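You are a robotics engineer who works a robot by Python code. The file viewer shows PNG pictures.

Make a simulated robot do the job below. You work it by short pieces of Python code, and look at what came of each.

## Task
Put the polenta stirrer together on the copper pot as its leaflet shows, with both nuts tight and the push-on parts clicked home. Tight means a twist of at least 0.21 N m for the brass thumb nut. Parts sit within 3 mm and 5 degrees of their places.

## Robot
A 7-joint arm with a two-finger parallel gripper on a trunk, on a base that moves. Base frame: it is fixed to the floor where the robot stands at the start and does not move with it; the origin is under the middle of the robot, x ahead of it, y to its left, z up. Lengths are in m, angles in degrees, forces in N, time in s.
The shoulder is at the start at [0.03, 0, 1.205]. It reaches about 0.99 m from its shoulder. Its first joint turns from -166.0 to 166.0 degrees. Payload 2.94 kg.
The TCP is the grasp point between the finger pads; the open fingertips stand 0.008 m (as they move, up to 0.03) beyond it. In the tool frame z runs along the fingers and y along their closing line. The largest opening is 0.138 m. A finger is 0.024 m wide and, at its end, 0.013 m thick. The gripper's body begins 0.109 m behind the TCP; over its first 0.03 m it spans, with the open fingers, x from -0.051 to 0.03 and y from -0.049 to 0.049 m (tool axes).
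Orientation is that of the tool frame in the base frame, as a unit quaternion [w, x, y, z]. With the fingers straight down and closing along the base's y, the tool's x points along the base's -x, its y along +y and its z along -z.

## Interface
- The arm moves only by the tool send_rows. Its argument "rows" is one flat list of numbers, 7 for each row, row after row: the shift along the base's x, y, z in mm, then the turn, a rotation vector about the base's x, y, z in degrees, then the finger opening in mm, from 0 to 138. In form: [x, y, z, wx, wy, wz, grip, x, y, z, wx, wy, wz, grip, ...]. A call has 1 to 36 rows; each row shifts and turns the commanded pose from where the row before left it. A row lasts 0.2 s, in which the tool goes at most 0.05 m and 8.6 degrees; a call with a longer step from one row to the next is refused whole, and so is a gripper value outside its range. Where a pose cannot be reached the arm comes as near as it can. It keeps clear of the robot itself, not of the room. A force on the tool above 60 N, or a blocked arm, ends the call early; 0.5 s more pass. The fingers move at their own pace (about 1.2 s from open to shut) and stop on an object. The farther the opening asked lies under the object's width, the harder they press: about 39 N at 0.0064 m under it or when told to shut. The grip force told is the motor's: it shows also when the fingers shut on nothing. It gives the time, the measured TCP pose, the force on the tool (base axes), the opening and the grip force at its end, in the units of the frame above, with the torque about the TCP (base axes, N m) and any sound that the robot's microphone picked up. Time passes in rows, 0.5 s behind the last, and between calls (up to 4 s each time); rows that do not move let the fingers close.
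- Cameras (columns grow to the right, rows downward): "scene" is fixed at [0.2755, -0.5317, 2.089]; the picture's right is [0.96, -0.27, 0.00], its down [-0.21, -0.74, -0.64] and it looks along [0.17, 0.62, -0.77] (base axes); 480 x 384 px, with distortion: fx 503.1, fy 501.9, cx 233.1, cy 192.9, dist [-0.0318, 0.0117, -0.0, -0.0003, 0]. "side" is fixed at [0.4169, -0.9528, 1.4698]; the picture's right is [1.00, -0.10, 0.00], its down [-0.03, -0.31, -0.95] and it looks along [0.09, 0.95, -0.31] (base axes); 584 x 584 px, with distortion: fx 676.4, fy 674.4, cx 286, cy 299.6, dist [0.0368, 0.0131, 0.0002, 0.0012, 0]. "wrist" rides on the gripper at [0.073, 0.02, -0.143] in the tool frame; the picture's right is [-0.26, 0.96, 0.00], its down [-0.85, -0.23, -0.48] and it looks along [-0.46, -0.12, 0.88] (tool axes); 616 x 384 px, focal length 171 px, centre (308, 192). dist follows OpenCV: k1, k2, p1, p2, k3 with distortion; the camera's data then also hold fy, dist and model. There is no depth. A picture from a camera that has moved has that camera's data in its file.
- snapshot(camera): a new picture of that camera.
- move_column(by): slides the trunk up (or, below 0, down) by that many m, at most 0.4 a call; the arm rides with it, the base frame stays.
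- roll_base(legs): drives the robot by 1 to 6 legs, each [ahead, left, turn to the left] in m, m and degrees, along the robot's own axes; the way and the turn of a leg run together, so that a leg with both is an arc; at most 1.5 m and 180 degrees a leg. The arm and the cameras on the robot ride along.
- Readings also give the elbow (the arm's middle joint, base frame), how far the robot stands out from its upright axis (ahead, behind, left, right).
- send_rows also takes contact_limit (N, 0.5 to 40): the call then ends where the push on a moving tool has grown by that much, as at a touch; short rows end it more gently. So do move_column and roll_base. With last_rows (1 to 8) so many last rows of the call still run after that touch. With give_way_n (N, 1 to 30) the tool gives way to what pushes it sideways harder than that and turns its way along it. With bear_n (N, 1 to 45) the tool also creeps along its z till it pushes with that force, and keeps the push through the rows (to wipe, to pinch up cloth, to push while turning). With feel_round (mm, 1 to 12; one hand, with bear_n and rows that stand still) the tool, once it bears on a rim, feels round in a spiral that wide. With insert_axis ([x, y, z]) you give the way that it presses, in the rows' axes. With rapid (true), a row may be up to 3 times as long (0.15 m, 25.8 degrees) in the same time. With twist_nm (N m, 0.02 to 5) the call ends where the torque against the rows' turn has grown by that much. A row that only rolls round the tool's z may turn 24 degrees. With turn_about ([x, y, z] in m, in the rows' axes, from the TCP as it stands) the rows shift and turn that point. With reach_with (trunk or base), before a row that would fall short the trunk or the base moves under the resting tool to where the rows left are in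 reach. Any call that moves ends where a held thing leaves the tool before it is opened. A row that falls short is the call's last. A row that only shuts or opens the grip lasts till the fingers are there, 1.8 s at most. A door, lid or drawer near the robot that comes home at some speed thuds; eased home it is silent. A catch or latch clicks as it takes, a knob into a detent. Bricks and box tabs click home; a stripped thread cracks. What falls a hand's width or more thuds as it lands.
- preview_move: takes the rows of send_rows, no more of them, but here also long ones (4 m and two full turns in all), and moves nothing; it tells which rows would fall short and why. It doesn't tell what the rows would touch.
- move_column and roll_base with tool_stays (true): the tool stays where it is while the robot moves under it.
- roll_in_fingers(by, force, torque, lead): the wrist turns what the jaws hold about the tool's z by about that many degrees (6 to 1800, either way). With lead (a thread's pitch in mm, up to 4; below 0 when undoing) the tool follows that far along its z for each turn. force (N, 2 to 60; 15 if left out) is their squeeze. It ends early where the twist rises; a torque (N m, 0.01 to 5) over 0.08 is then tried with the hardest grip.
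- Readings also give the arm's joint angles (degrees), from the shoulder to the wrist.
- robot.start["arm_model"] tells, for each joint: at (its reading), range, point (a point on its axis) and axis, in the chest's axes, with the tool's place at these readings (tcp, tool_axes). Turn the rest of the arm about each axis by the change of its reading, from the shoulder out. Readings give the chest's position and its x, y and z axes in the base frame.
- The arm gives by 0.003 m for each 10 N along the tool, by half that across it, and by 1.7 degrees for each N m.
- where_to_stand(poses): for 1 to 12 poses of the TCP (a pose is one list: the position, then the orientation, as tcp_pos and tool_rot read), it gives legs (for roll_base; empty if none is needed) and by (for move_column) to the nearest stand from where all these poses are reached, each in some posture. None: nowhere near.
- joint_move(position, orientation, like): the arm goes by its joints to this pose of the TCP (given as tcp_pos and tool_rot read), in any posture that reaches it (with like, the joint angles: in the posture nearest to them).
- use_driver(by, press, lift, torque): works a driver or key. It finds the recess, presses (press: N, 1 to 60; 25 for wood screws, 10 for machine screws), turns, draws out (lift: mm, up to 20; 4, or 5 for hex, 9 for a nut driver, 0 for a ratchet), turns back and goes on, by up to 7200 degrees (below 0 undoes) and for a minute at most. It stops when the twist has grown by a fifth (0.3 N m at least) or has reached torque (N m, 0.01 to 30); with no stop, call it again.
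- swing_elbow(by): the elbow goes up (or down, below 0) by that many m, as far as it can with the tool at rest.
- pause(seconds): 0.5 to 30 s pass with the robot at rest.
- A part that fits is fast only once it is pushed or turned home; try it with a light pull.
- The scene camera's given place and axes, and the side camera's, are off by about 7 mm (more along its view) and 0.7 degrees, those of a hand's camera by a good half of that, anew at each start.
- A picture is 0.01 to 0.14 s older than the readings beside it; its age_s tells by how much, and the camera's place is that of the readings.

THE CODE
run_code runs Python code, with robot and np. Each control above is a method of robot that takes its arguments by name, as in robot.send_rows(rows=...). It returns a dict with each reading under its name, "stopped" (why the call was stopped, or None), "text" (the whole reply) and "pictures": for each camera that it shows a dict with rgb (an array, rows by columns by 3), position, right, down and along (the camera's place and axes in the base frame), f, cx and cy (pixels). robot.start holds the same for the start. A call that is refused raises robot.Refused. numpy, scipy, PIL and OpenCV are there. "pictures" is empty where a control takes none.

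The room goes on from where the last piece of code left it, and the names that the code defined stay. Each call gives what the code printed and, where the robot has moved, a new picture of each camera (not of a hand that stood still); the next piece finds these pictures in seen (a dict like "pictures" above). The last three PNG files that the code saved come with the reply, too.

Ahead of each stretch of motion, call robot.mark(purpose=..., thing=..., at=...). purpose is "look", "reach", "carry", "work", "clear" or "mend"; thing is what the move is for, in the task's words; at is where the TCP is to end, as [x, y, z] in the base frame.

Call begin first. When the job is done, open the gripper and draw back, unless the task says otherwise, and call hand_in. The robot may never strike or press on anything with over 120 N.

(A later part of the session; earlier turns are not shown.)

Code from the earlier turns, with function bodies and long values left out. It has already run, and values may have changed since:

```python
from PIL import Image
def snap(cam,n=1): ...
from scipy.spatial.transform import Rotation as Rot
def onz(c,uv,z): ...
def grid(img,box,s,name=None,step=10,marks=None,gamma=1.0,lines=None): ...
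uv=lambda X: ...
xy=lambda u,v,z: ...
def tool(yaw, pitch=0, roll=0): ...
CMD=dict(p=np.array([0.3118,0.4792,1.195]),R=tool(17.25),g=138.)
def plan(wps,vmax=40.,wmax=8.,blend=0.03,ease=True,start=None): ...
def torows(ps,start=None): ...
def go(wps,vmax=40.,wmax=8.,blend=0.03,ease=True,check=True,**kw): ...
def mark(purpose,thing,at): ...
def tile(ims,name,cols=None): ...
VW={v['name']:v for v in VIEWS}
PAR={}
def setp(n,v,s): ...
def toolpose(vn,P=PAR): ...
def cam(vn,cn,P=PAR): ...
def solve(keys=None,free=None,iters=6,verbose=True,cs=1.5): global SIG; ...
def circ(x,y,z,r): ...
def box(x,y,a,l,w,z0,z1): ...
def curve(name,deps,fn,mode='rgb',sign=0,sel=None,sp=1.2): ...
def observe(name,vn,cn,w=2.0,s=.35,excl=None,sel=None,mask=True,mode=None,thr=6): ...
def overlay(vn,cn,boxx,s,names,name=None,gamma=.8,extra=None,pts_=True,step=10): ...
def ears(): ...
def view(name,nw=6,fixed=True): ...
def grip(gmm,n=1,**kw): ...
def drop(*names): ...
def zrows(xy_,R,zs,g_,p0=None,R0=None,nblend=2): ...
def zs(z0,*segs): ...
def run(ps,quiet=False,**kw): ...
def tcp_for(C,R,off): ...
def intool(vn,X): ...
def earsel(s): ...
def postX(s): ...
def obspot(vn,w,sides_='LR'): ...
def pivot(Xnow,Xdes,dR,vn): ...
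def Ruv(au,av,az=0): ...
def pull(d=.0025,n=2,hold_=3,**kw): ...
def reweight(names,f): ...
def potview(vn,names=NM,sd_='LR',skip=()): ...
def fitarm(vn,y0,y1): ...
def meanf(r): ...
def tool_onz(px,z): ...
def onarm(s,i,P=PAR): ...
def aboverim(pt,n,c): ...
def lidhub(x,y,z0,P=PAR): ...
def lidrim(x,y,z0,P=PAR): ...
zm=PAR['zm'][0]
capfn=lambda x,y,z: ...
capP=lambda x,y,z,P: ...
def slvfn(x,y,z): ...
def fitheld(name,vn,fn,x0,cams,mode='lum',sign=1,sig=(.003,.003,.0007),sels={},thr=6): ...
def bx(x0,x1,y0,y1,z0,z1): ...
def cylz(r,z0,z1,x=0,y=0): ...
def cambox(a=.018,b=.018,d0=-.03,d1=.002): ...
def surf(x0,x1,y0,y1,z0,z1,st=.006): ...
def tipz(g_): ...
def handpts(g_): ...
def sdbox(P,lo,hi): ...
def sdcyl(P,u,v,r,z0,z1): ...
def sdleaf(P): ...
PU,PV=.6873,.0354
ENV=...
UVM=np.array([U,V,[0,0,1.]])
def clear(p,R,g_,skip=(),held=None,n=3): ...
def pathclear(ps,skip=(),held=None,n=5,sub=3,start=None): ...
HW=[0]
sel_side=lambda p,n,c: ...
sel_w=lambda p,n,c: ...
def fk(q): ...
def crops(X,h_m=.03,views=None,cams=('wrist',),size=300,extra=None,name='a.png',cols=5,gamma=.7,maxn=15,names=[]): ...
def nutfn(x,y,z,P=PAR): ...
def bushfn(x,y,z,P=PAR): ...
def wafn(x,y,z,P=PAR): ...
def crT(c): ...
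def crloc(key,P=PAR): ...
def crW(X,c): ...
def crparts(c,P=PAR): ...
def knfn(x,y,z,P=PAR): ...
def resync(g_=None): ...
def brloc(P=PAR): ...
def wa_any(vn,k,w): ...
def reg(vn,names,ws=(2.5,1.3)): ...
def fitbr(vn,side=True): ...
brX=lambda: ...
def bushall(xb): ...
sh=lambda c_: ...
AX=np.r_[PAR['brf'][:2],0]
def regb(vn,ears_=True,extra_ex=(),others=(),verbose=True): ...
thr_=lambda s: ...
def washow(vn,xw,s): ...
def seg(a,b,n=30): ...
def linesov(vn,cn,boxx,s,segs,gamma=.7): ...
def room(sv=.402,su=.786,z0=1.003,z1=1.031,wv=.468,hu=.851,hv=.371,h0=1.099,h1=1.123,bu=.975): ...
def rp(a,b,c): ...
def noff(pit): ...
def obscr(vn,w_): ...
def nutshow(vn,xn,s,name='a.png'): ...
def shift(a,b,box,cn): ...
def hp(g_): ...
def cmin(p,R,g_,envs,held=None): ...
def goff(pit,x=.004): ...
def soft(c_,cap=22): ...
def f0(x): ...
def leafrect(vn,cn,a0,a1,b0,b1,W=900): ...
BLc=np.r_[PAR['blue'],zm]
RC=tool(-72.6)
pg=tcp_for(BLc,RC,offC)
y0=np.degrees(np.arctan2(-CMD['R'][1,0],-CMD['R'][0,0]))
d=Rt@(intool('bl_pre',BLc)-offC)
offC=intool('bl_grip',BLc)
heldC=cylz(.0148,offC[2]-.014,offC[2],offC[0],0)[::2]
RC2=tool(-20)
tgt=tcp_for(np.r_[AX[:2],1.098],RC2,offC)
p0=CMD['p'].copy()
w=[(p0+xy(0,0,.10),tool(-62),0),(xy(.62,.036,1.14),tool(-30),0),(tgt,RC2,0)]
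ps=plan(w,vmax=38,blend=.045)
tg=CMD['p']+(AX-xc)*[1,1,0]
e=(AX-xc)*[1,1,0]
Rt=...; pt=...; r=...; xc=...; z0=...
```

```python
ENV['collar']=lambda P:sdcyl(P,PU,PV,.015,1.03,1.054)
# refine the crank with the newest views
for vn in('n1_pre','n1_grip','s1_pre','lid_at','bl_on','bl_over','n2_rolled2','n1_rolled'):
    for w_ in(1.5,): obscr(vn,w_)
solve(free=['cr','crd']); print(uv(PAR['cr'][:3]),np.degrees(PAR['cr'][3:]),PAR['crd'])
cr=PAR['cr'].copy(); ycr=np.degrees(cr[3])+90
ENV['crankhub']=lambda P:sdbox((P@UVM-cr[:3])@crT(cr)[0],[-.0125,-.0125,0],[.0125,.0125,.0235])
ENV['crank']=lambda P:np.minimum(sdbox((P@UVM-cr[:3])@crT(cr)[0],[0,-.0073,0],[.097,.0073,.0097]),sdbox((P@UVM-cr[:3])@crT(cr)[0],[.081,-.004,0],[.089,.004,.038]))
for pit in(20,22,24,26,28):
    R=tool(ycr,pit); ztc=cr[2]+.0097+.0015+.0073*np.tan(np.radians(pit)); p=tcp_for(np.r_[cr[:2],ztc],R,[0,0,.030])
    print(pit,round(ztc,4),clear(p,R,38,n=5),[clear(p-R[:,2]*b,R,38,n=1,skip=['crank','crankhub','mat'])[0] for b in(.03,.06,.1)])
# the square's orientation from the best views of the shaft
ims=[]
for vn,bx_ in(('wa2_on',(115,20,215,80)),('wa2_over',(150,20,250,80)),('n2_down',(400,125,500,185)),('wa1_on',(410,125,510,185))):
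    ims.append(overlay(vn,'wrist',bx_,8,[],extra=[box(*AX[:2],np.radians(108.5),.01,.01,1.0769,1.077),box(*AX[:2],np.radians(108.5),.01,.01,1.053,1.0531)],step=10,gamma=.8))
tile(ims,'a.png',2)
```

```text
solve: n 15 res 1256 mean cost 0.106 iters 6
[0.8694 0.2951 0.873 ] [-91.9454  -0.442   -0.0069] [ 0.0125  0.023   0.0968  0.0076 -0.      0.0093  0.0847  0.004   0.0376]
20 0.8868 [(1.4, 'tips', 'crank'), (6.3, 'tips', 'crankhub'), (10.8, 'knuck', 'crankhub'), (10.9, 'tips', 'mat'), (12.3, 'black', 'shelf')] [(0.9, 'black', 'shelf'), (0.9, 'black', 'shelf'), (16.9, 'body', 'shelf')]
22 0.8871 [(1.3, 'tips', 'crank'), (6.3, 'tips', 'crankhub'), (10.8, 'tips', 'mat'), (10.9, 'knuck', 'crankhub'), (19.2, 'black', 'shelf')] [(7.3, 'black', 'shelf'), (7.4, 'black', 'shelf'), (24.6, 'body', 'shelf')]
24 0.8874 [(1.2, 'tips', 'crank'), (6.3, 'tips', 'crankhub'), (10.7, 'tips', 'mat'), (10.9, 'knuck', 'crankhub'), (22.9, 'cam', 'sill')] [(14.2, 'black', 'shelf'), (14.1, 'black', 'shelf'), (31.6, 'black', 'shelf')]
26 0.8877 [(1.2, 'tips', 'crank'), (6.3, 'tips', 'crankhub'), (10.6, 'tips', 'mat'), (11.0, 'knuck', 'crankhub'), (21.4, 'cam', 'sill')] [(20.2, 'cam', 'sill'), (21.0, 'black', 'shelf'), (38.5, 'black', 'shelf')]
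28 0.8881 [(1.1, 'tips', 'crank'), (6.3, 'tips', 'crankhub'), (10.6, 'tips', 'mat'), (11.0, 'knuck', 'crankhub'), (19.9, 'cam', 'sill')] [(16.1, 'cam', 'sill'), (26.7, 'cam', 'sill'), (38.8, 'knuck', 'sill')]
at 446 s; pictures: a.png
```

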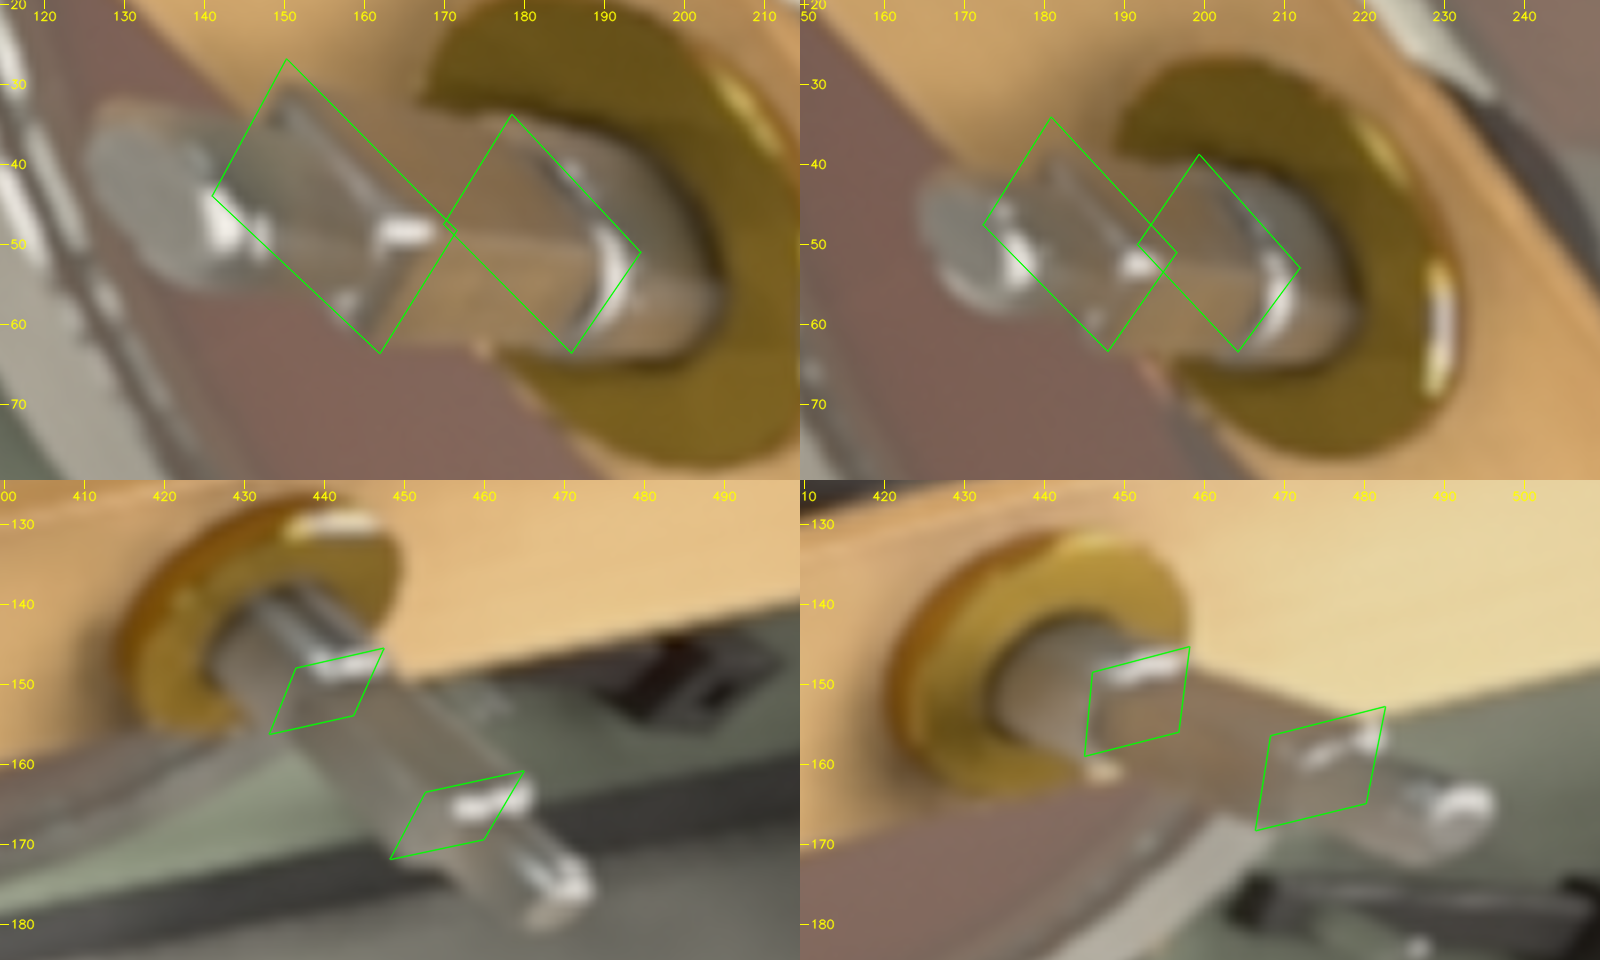

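```python
pit=25; RK=tool(ycr,pit); ztc=cr[2]+.0093+.0018+.0076*np.tan(np.radians(pit)); pg=tcp_for(np.r_[cr[:2],ztc],RK,[0,0,.0297]); ax=RK[:,2]; p0=CMD['p'].copy()
offK=(cr[:3]-pg)@RK; print(offK)
w=[(p0+[0,0,.058],RC2,42),(xy(.745,.20,1.125),tool(-8,17),39),(pg-ax*.15,RK,38),(pg-ax*.022,RK,38)]
HW[0]=0; st=dict(CMD,g=42); ps=plan(w,vmax=34,blend=.025,start=st); print(len(ps),pathclear(ps,start=st,n=8)); print(robot.preview_move(rows=torows(ps))['text'])
mark('clear','blue collar',w[0][0])
r=run([(p0+[0,0,.002],RC2,42.)]*2)
mark('reach','crank',pg)
r=go(w,vmax=34,blend=.025)
v=view('cr_pre',8)
for w_ in(2.5,1.3): obscr('cr_pre',w_); solve(iters=4,free=['v_cr_pre'],verbose=False)
pt,Rt=toolpose('cr_pre'); print(np.round(PAR['v_cr_pre']*1e3,1),intool('cr_pre',cr[:3]),offK,np.degrees(Rot.from_matrix(Rt@RK.T).as_rotvec()))
Image.fromarray(overlay('cr_pre','wrist',(200,110,380,240),7,['crh','cra'],extra=crparts(cr)[2:],step=10)).save('a.png')
```

```text
[ 0.0062 -0.      0.043 ]
17 [(3.3, 2, 'tips', 'shaft'), (4.6, 0, 'tips', 'bush'), (4.8, 0, 'tips', 'collar'), (10.5, 0, 'tips', 'bridge'), (10.7, 16, 'tips', 'crankhub'), (11.9, 0, 'knuck', 'shaft'), (12.6, 0, 'knuck', 'collar'), (17.4, 14, 'black', 'shelf')]
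every row is in reach
stopped: None | clock: 446.5 | force: [-0.1, 0.0, 0.4] | ft_torque: [0.01, -0.01, 0.01] | grip_width: 0.042 | gripper_force: 0.0 | joint angles: [-1.4, 32.9, -10.0, 88.1, 6.1, 59.5, 27.4]
   >> joints allow a turn about the tool's z of: [180.0, -240.0] / stops so far: 1
   tcp [0.6442 0.2375 1.0707] uvz [0.6858 0.034  1.0707] meas-cmd mm [ 1.6 -1.4 -0.4] deg [-0.04 -0.13 -0.29]
stopped: None | clock: 450.4 | force: [-0.4, -0.2, 0.0] | ft_torque: [0.0, -0.06, 0.01] | grip_width: 0.0379 | gripper_force: 0.1 | joint angles: [-28.3, 62.6, -10.7, 61.1, -12.0, 39.1, 52.3]
   >> joints allow a turn about the tool's z of: [150.0, -250.0] / stops so far: 1
   tcp [0.7221 0.5427 0.9347] uvz [0.8514 0.302  0.9347] meas-cmd mm [2.6 0.4 0.2] deg [ 0.16  0.2  -0.1 ]
view cr_pre cam-derived tcp [0.7221 0.5427 0.9347] minus cmd mm [2.6 0.4 0.2] deg [ 0.16  0.2  -0.1 ]
[ 0.6  0.  -0.   0.2  0.2 -0.2] [ 0.0084 -0.001   0.0639] [ 0.0062 -0.      0.043 ] [ 0.1919  0.205  -0.1044]
at 450 s; pictures: scene, wrist, side, a.png
```

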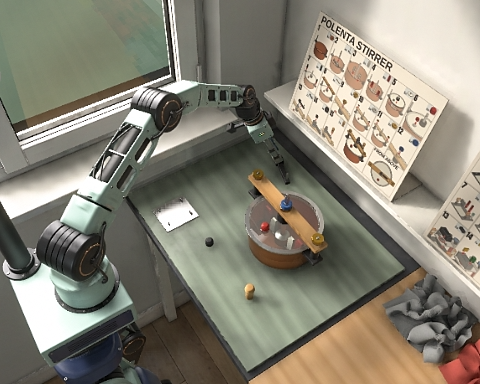

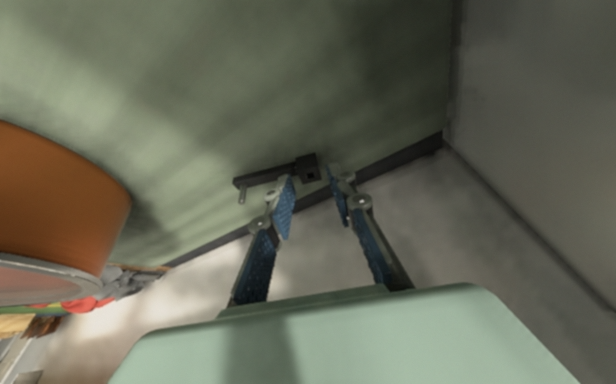

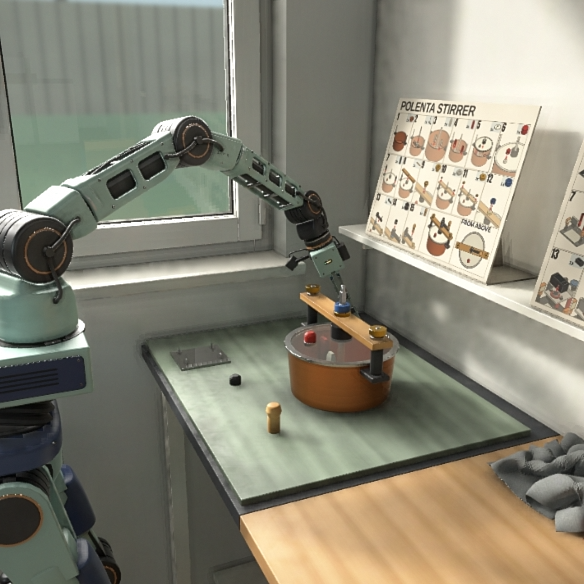

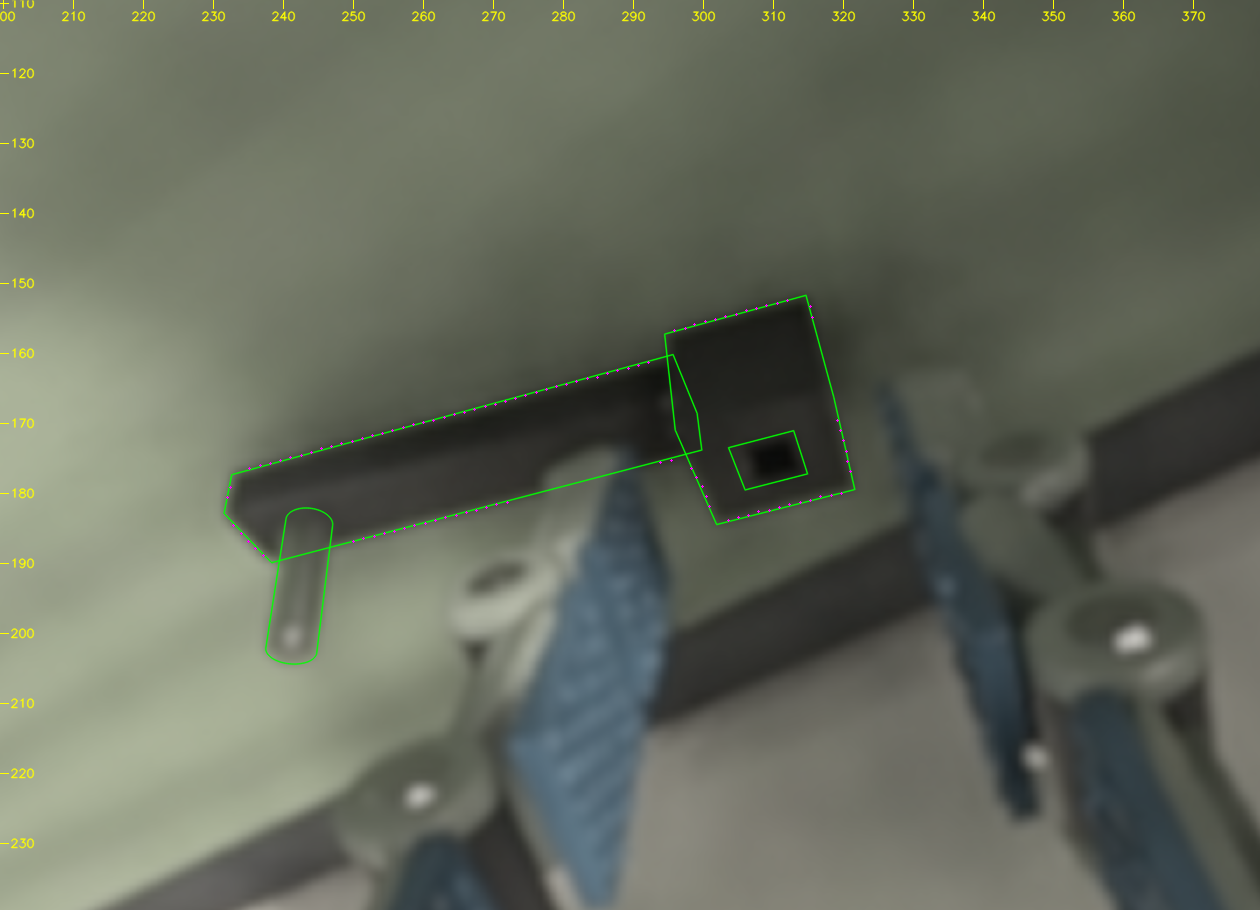

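```python
d=Rt@(intool('cr_pre',cr[:3])-offK); p0=CMD['p'].copy()
r=run([(p0+d*t,RK,38.) for t in(.22,.45,.66,.82,.92,1.)],contact_limit=3)
r=grip(0)
v=view('cr_grip',8)
def fitcr(vn,x0,sig=(.002,.002,.001,.02,.01,.01),cams=('wrist',)):
    setp('ch',x0,sig)
    for i,X in enumerate(('chh','cha','chp')): curve(X,['ch'],lambda P,i=i:crparts(P['ch'],P)[i],'lum',1 if i<2 else 0,sp=1.2)
    drop('chh','cha','chp')
    for w_ in(2.5,1.3):
        c_=crparts(PAR['ch'])
        for cn in cams:
            observe('chh',vn,cn,w_,excl=[c_[1]]); observe('cha',vn,cn,w_,excl=[c_[0],c_[2]])
        solve(iters=4,free=['ch'],verbose=False)
    print('crank',uv(PAR['ch'][:3]),np.degrees(PAR['ch'][3:]),'in tool',intool(vn,PAR['ch'][:3]),np.round(SIG['ch']*1e3,1)); return PAR['ch'].copy()
PAR['v_cr_grip'][:]=PAR['v_cr_pre']
ch=fitcr('cr_grip',cr,sig=(.002,.002,.0005,.02,.005,.005))
pt,Rt=toolpose('cr_grip'); print(np.degrees(np.arctan2(-Rt[1,0],-Rt[0,0]))-90)
Image.fromarray(overlay('cr_grip','wrist',(200,120,380,250),7,['chh','cha'],extra=crparts(ch)[2:],step=10)).save('a.png')
```

```text
stopped: None | clock: 452.1 | force: [0.8, 0.2, 0.0] | ft_torque: [-0.03, 0.02, -0.01] | grip_width: 0.0379 | gripper_force: 0.0 | joint angles: [-27.7, 65.0, -10.7, 59.7, -11.9, 37.9, 52.3]
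   >> joints allow a turn about the tool's z of: [150.0, -250.0] / stops so far: 1
   tcp [0.7276 0.5395 0.9157] uvz [0.8557 0.2972 0.9157] meas-cmd mm [ 1.4 -1.7  1.2] deg [ 0.09  0.06 -0.18]
stopped: None | clock: 452.9 | force: [-0.9, 0.4, 0.4] | ft_torque: [-0.02, 0.0, -0.01] | grip_width: 0.0255 | gripper_force: 38.8 | joint angles: [-27.7, 65.0, -10.7, 59.7, -11.9, 38.0, 52.3]
   >> mean force: [-0.03, 0.3, 0.08] / joints allow a turn about the tool's z of: [150.0, -250.0] / stops so far: 1
   tcp [0.7277 0.5396 0.9157] uvz [0.8557 0.2973 0.9157] meas-cmd mm [ 1.4 -1.6  1.1] deg [ 0.08  0.05 -0.18]
view cr_grip cam-derived tcp [0.7277 0.5396 0.9157] minus cmd mm [ 1.4 -1.6  1.1] deg [ 0.08  0.05 -0.18]
crank [0.869  0.2922 0.8734] [-92.1173  -0.6337   0.0256] in tool [ 0.005  -0.0008  0.0441] [0.5 0.5 0.4 4.9 4.3 4.9]
-92.17496198379908
at 453 s; pictures: scene, wrist, side, a.png
```

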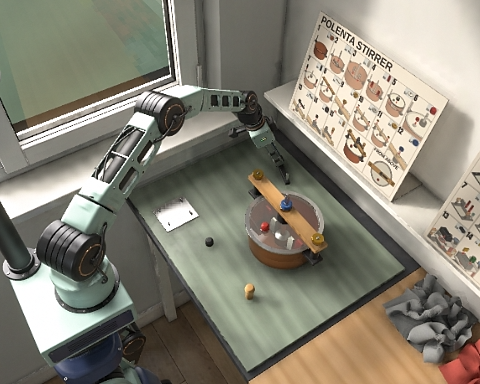

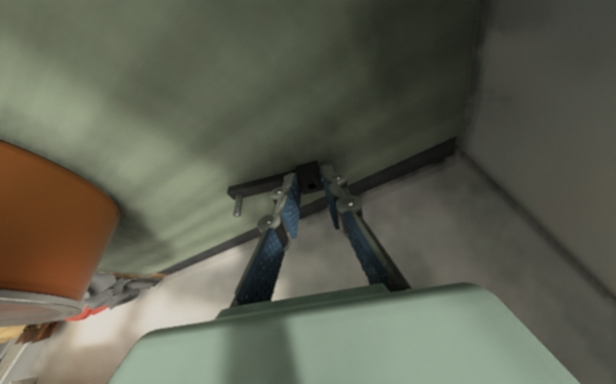

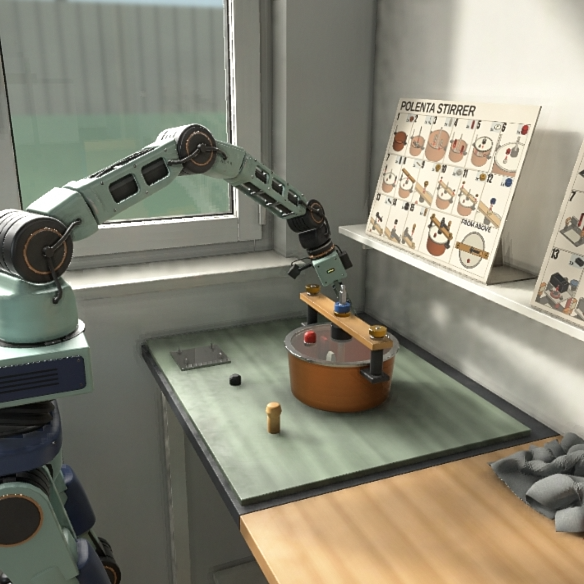

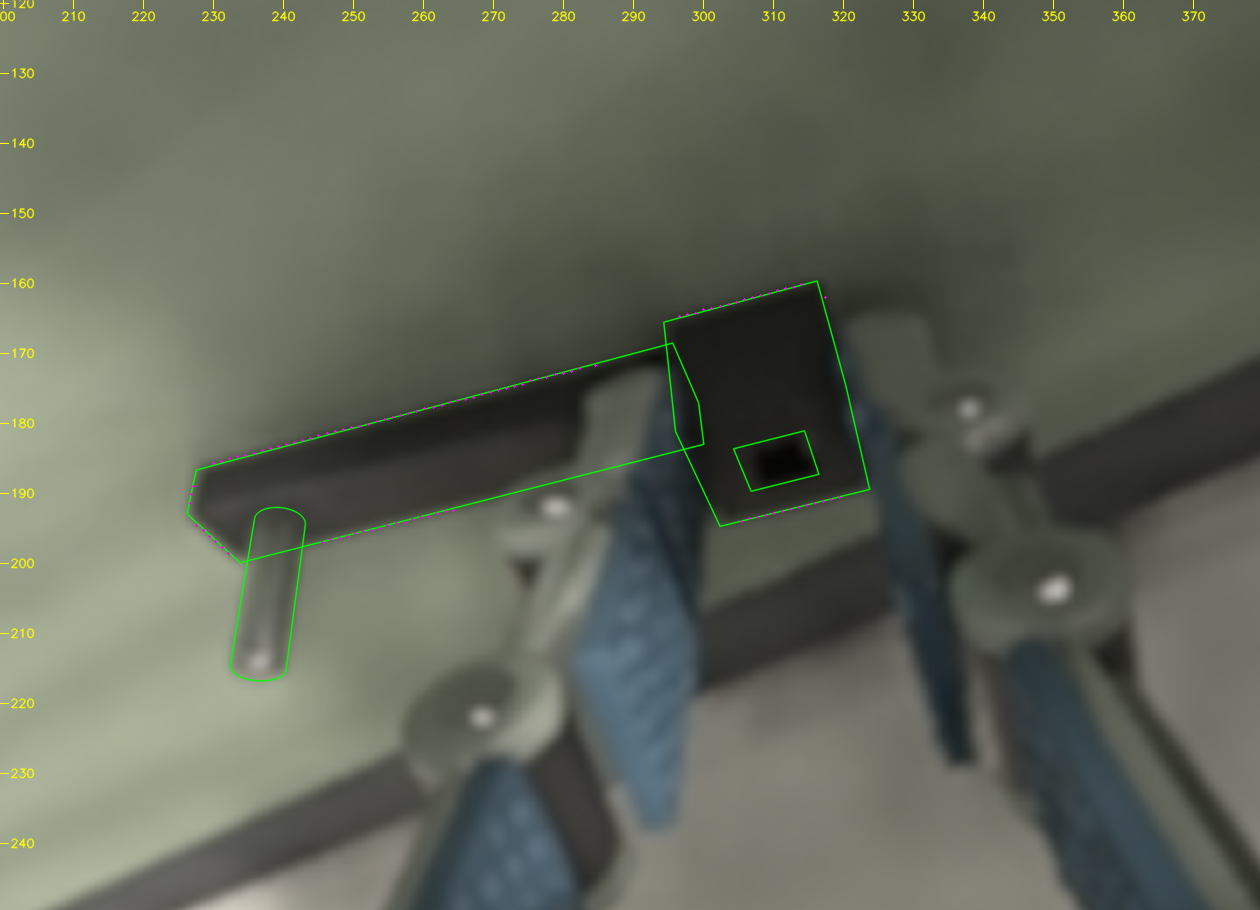

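```python
offK=np.array([.005,-.0001,.0441]); ENV.pop('crank'); ENV.pop('crankhub')
loc=np.vstack([surf(-.0125,.0125,-.0125,.0125,0,.023),surf(.0125,.097,-.0076,.0076,0,.0093),cylz(.004,.01,.038,.085)[::4]])
heldK=(crW(loc,ch)-pt)@Rt
RK2=tool(18.5,25); tgt=tcp_for(np.r_[AX[:2],1.098],RK2,offK); p0=CMD['p'].copy()
w=[(p0-ax*.13,RK,0),(xy(.765,.25,1.135),tool(4,25),0),(tgt+xy(.012,.03,.012),tool(16,25),0),(tgt,RK2,0)]
HW[0]=25.5; ps=plan(w,vmax=32,blend=.03); pc=pathclear(ps,held=heldK,n=7,skip=[('held','mat'),('tips','mat')]); print(len(ps),pc)
if pc[0][0]>6 and pc[1][0]>12:
    mark('carry','crank',tgt-[0,0,.045])
    r=go(w,vmax=32,blend=.03)
    v=view('cr_over',8); VW['cr_over']['side']['mean']=snap('side',8)['mean']
    pt,Rt=toolpose('cr_over'); x0=np.r_[pt+Rt@offK,np.radians(-71.5),0,0]
    pt,Rt=regb('cr_over',others=[],extra_ex=crparts(x0)); x0=np.r_[pt+Rt@offK,np.radians(-71.5),0,0]; print(uv(x0[:3]))
    Image.fromarray(overlay('cr_over','wrist',(160,0,460,260),5,['fb'],extra=crparts(x0)+sh(AX[:2]),step=20,pts_=False)).save('a.png')
    Image.fromarray(overlay('cr_over','side',(315,245,395,325),12,[],extra=crparts(x0)+sh(AX[:2]),step=10,gamma=.7)).save('b.png')
```

```text
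18 [(7.0, 17, 'held', 'shaft'), (19.2, 17, 'tips', 'shaft'), (19.9, 1, 'black', 'shelf'), (19.9, 1, 'cam', 'sill'), (30.2, 0, 'body', 'shelf'), (31.1, 0, 'body', 'sill'), (33.2, 0, 'knuck', 'mat')]
stopped: None | clock: 456.9 | force: [1.0, -0.2, -0.5] | ft_torque: [0.04, 0.01, 0.0] | grip_width: 0.0255 | gripper_force: 39.3 | joint angles: [5.6, 11.6, -2.5, 112.0, 7.9, 32.0, -15.1]
   >> joints allow a turn about the tool's z of: [230.0, -210.0] / stops so far: 1
   tcp [0.6334 0.2346 1.1397] uvz [0.6746 0.0344 1.1397] meas-cmd mm [ 1.6 -0.6 -0.4] deg [-0.16  0.2   0.05]
view cr_over cam-derived tcp [0.6334 0.2346 1.1397] minus cmd mm [ 1.6 -0.6 -0.4] deg [-0.16  0.2   0.05]
regb cr_over [-0.7 -0.2 -0.1  0.5 -0.2  0.5] tcp [0.675  0.034  1.1402] -cmd [ 2.2 -0.9  0.1] rot [-0.2   0.19  0.04]
[0.6889 0.0341 1.098 ]
at 457 s; pictures: scene, wrist, side, a.png, b.png
```

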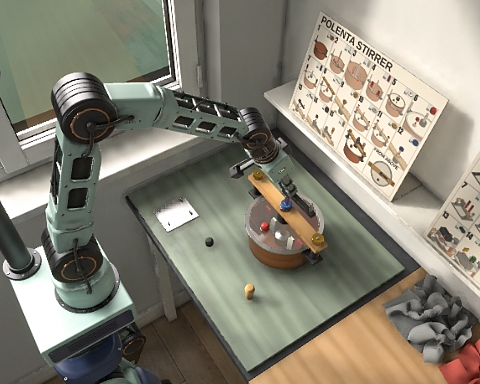

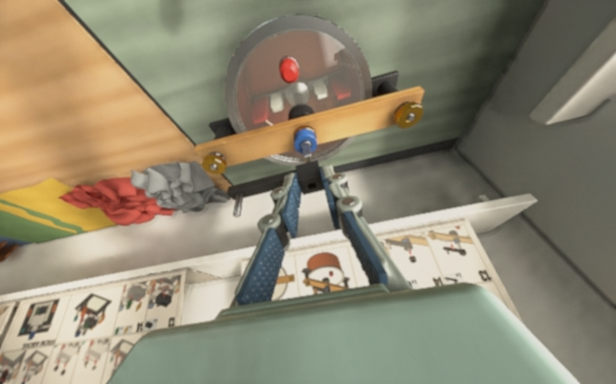

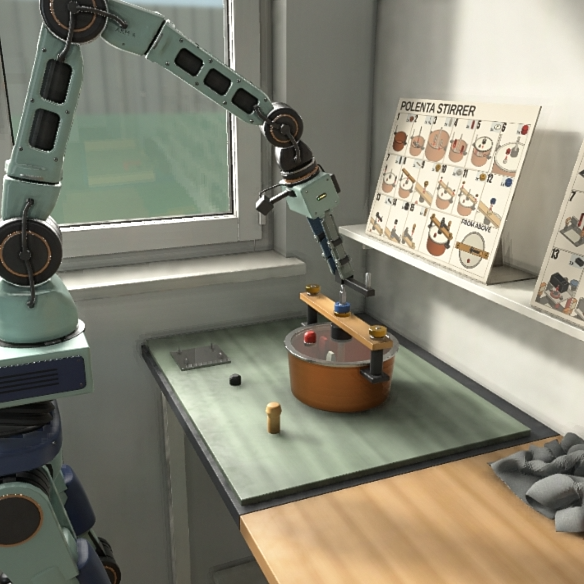

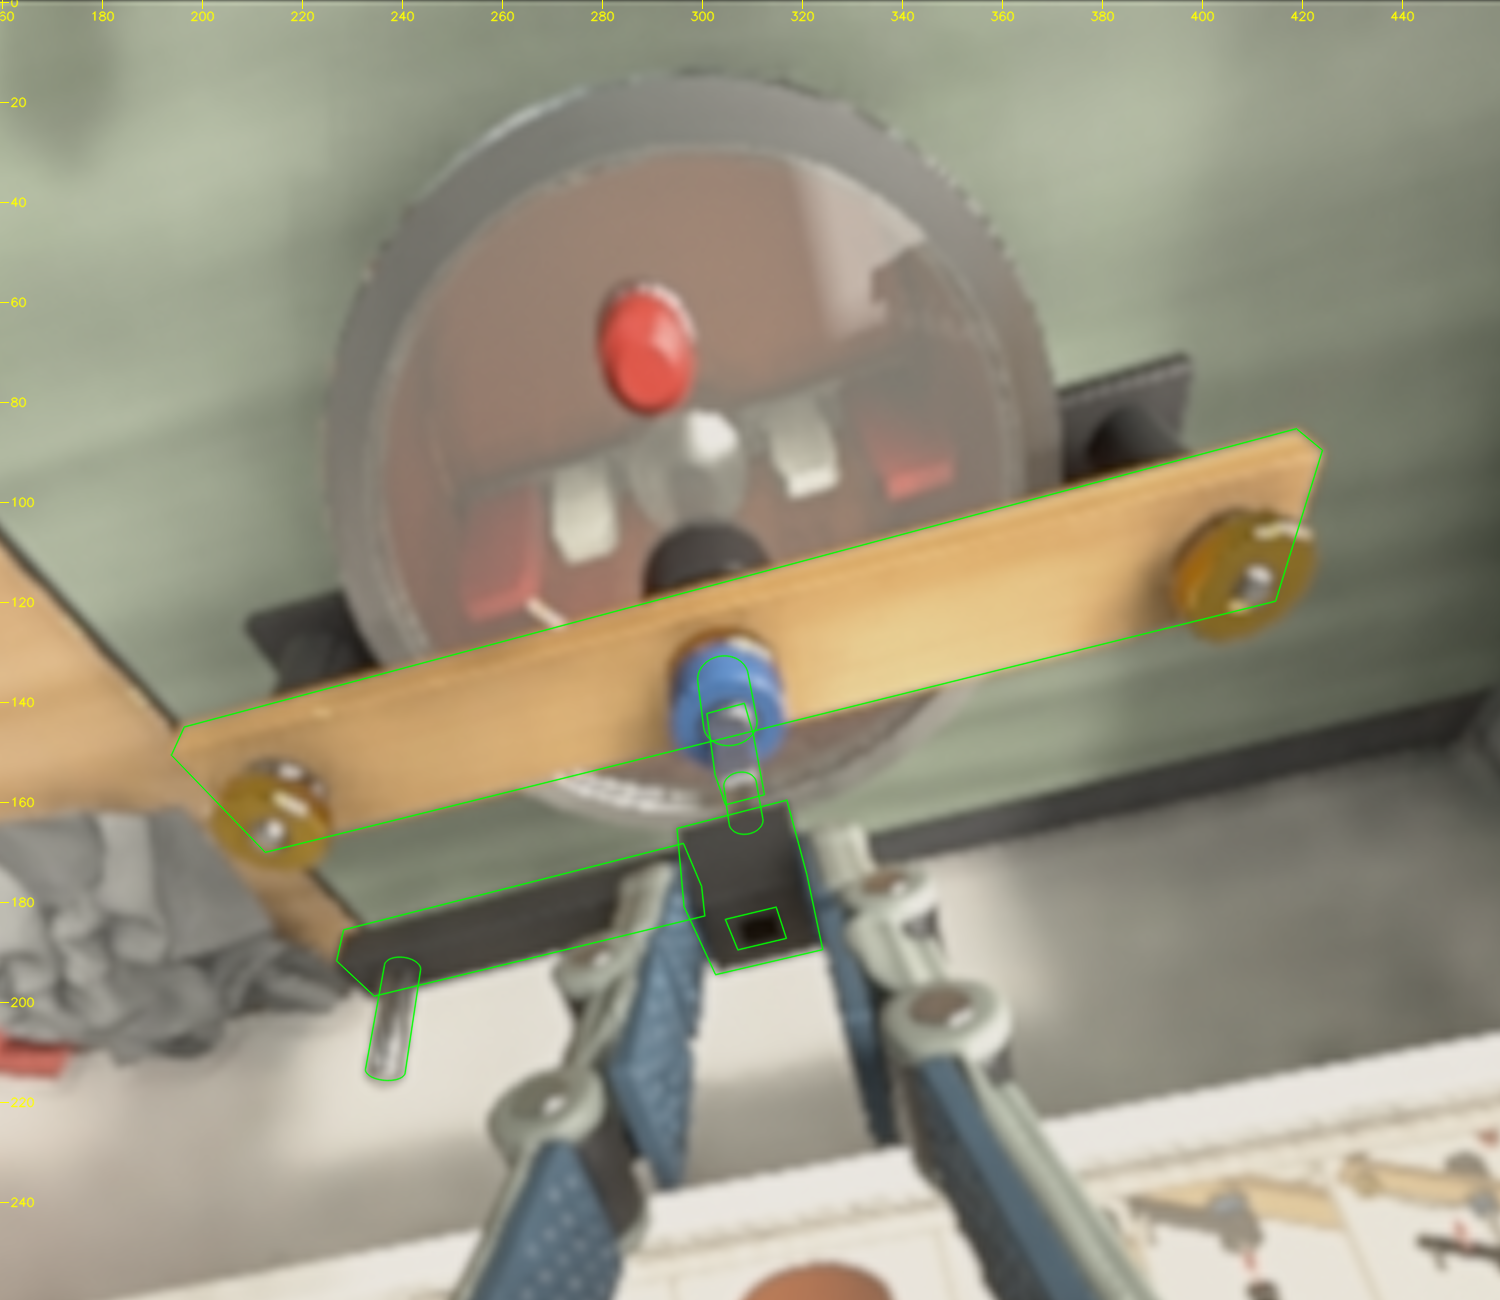

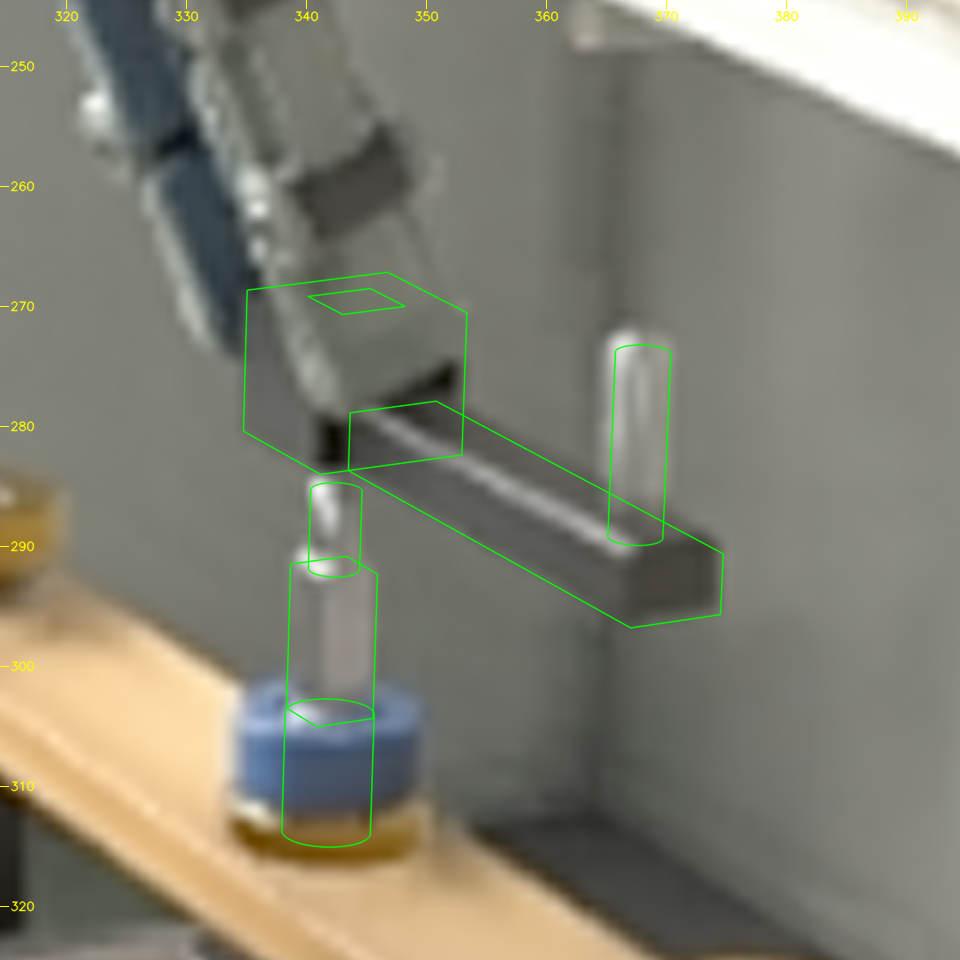

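```python
c=cam('cr_over','wrist')
for z in(.935,.945,.955):
    E=onz(c,np.array([[259.3,120.6],[343.8,95.8]]),z); print(z,np.degrees(np.arctan2(*(E[1]-E[0])[1::-1])),np.linalg.norm(E[1]-E[0]),uv(E.mean(0)))
Image.fromarray(grid(VW['cr_over']['wrist']['mean'],(240,70,360,135),12,None,10,gamma=1.2)).save('a.png')
c=cam('n2_over','wrist'); Image.fromarray(grid(VW['n2_over']['wrist']['mean'],(325,65,465,130),10,None,10,gamma=1.2)).save('b.png')
```

```text
0.935 108.2407582744612 0.1560321991910681 [0.6996 0.0352 0.935 ]
0.945 108.2407582744612 0.15086626743163467 [0.6945 0.0357 0.945 ]
0.955 108.24075827446116 0.14570033567220123 [0.6895 0.0361 0.955 ]
at 457 s; pictures: a.png, b.png
```

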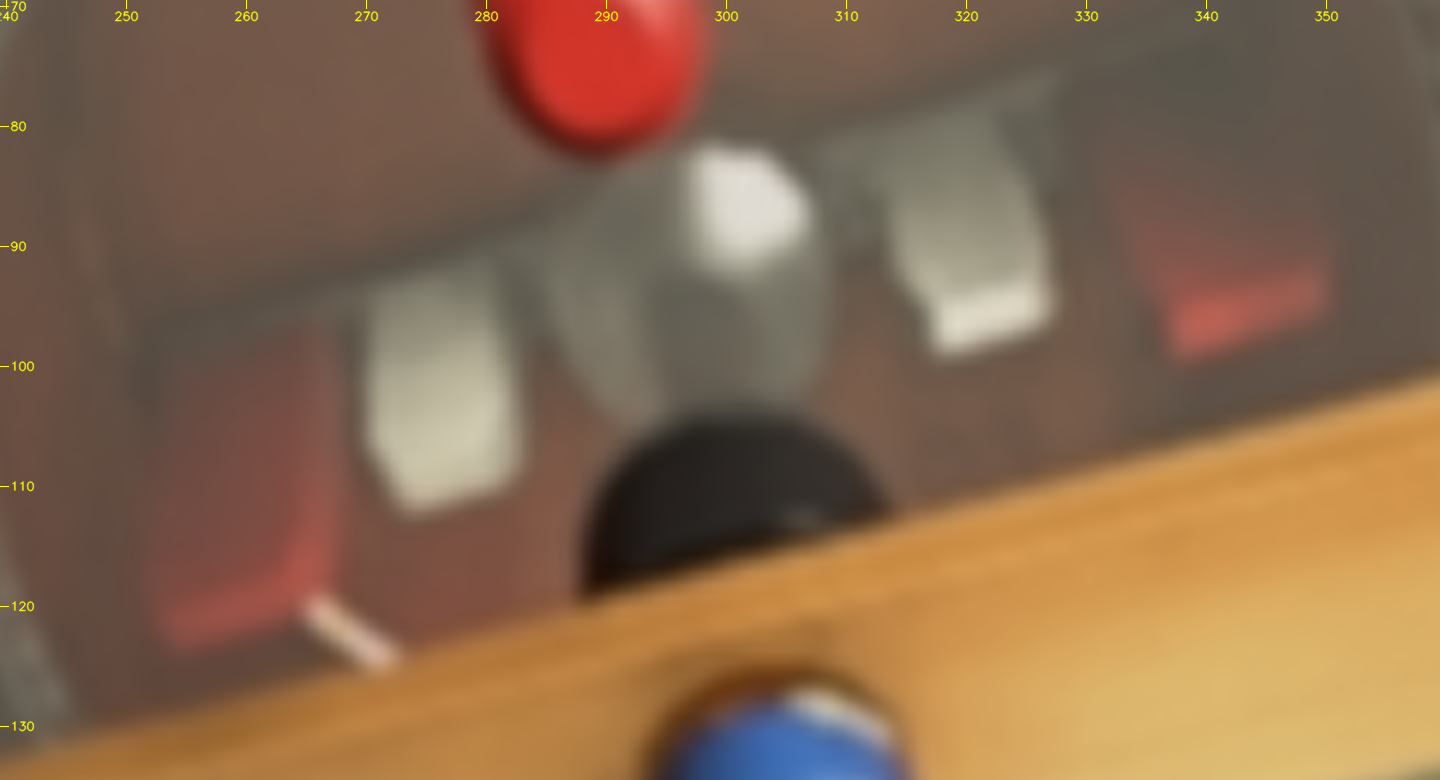

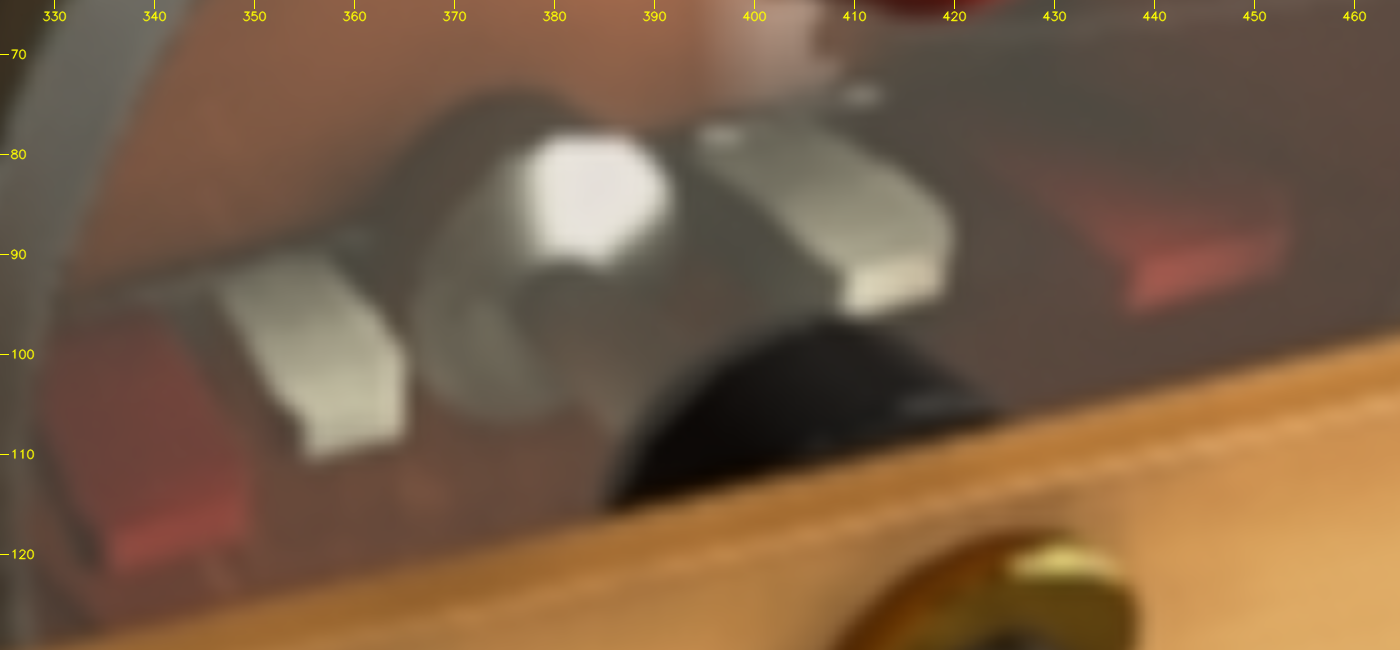

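```python
xk=pt+Rt@offK; tg=CMD['p']+(AX-xk)*[1,1,0]; z0=CMD['p'][2]; RK3=tool(18.2,25)
r=run(zrows(tg,RK3,zs(z0,(z0-.005,.0017)),0),contact_limit=5)
v=view('cr_near',6,fixed=False); pt,Rt=toolpose('cr_near'); pt,Rt=regb('cr_near',extra_ex=crparts(np.r_[pt+Rt@offK,np.radians(-71.8),0,0])); xk=pt+Rt@offK; e=(AX-xk)*[1,1,0]; print('foot',uv(xk),'err',np.round(e*1e3,1))
if not r['stopped'] and np.linalg.norm(e)<.0025:
    z0=CMD['p'][2]; ZK0=z0-xk[2]; zend=ZK0+1.0535
    r=run(zrows(CMD['p']+e,RK3,zs(z0,(z0-.002,.001),(z0-.02,.002),(zend+.005,.003),(zend-.002,.0017)),0),contact_limit=7); print('foot cmd',CMD['p'][2]-ZK0)
    v=view('cr_on',8); VW['cr_on']['side']['mean']=snap('side',8)['mean']; pt,Rt=toolpose('cr_on')
    pt,Rt=regb('cr_on',extra_ex=crparts(np.r_[pt+Rt@offK,np.radians(-71.8),0,0])); x0=np.r_[pt+Rt@offK,np.radians(-71.8),0,0]; print(uv(x0[:3]))
    Image.fromarray(overlay('cr_on','wrist',(200,120,360,240),8,['fb'],extra=crparts(x0),step=20,pts_=False)).save('a.png')
    Image.fromarray(overlay('cr_on','side',(315,265,395,345),12,[],extra=crparts(x0),step=10,gamma=.7)).save('b.png')
```

```text
stopped: None | clock: 457.9 | force: [0.4, -0.4, -1.3] | ft_torque: [0.01, -0.01, -0.02] | grip_width: 0.0255 | gripper_force: 38.9 | joint angles: [5.8, 11.7, -2.2, 112.9, 8.6, 30.9, -15.5]
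   >> joints allow a turn about the tool's z of: [230.0, -220.0] / stops so far: 1
   tcp [0.6324 0.2361 1.1354] uvz [0.6741 0.0362 1.1354] meas-cmd mm [ 2.7 -0.1  0.3] deg [ 0.07 -0.07  0.28]
view cr_near cam-derived tcp [0.6324 0.2361 1.1354] minus cmd mm [ 2.7 -0.1  0.3] deg [ 0.07 -0.07  0.28]
regb cr_near [ 0.2  1.1  0.3 -0.5  0.4  0.2] tcp [0.6736 0.0368 1.1354] -cmd [2.1 0.4 0.3] rot [ 0.09 -0.    0.29]
foot [0.6877 0.0371 1.0934] err [-0.  -1.5 -0. ]
stopped: stopped in row 21: the force on the tool changed by as much as was asked; the commanded pose now lies on the row's line, as far along as the tool got | clock: 462.8 | force: [-0.2, -0.3, 0.7] | ft_torque: [0.04, -0.01, -0.02] | grip_width: 0.0255 | gripper_force: 39.2 | joint angles: [6.8, 15.0, -1.3, 115.5, 10.4, 25.0, -17.6]
   >> joints allow a turn about the tool's z of: [230.0, -220.0] / stops so far: 1 / stopped in row 21: the force on the tool changed by as much as was asked; the commanded pose now lies on the row's line, as far along as the tool got
   tcp [0.6324 0.2353 1.0982] uvz [0.6739 0.0354 1.0982] meas-cmd mm [2.8 0.6 0. ] deg [0.14 0.03 0.23]
foot cmd 1.0564590345591351
view cr_on cam-derived tcp [0.6324 0.2353 1.0982] minus cmd mm [2.8 0.6 0. ] deg [0.14 0.03 0.23]
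regb cr_on [-0.5  0.5  0.   0.2 -0.1 -0.6] tcp [0.674  0.0352 1.0975] -cmd [ 2.9  0.4 -0.7] rot [0.11 0.06 0.23]
[0.6881 0.0355 1.0554]
at 463 s; pictures: scene, wrist, side, a.png, b.png
```

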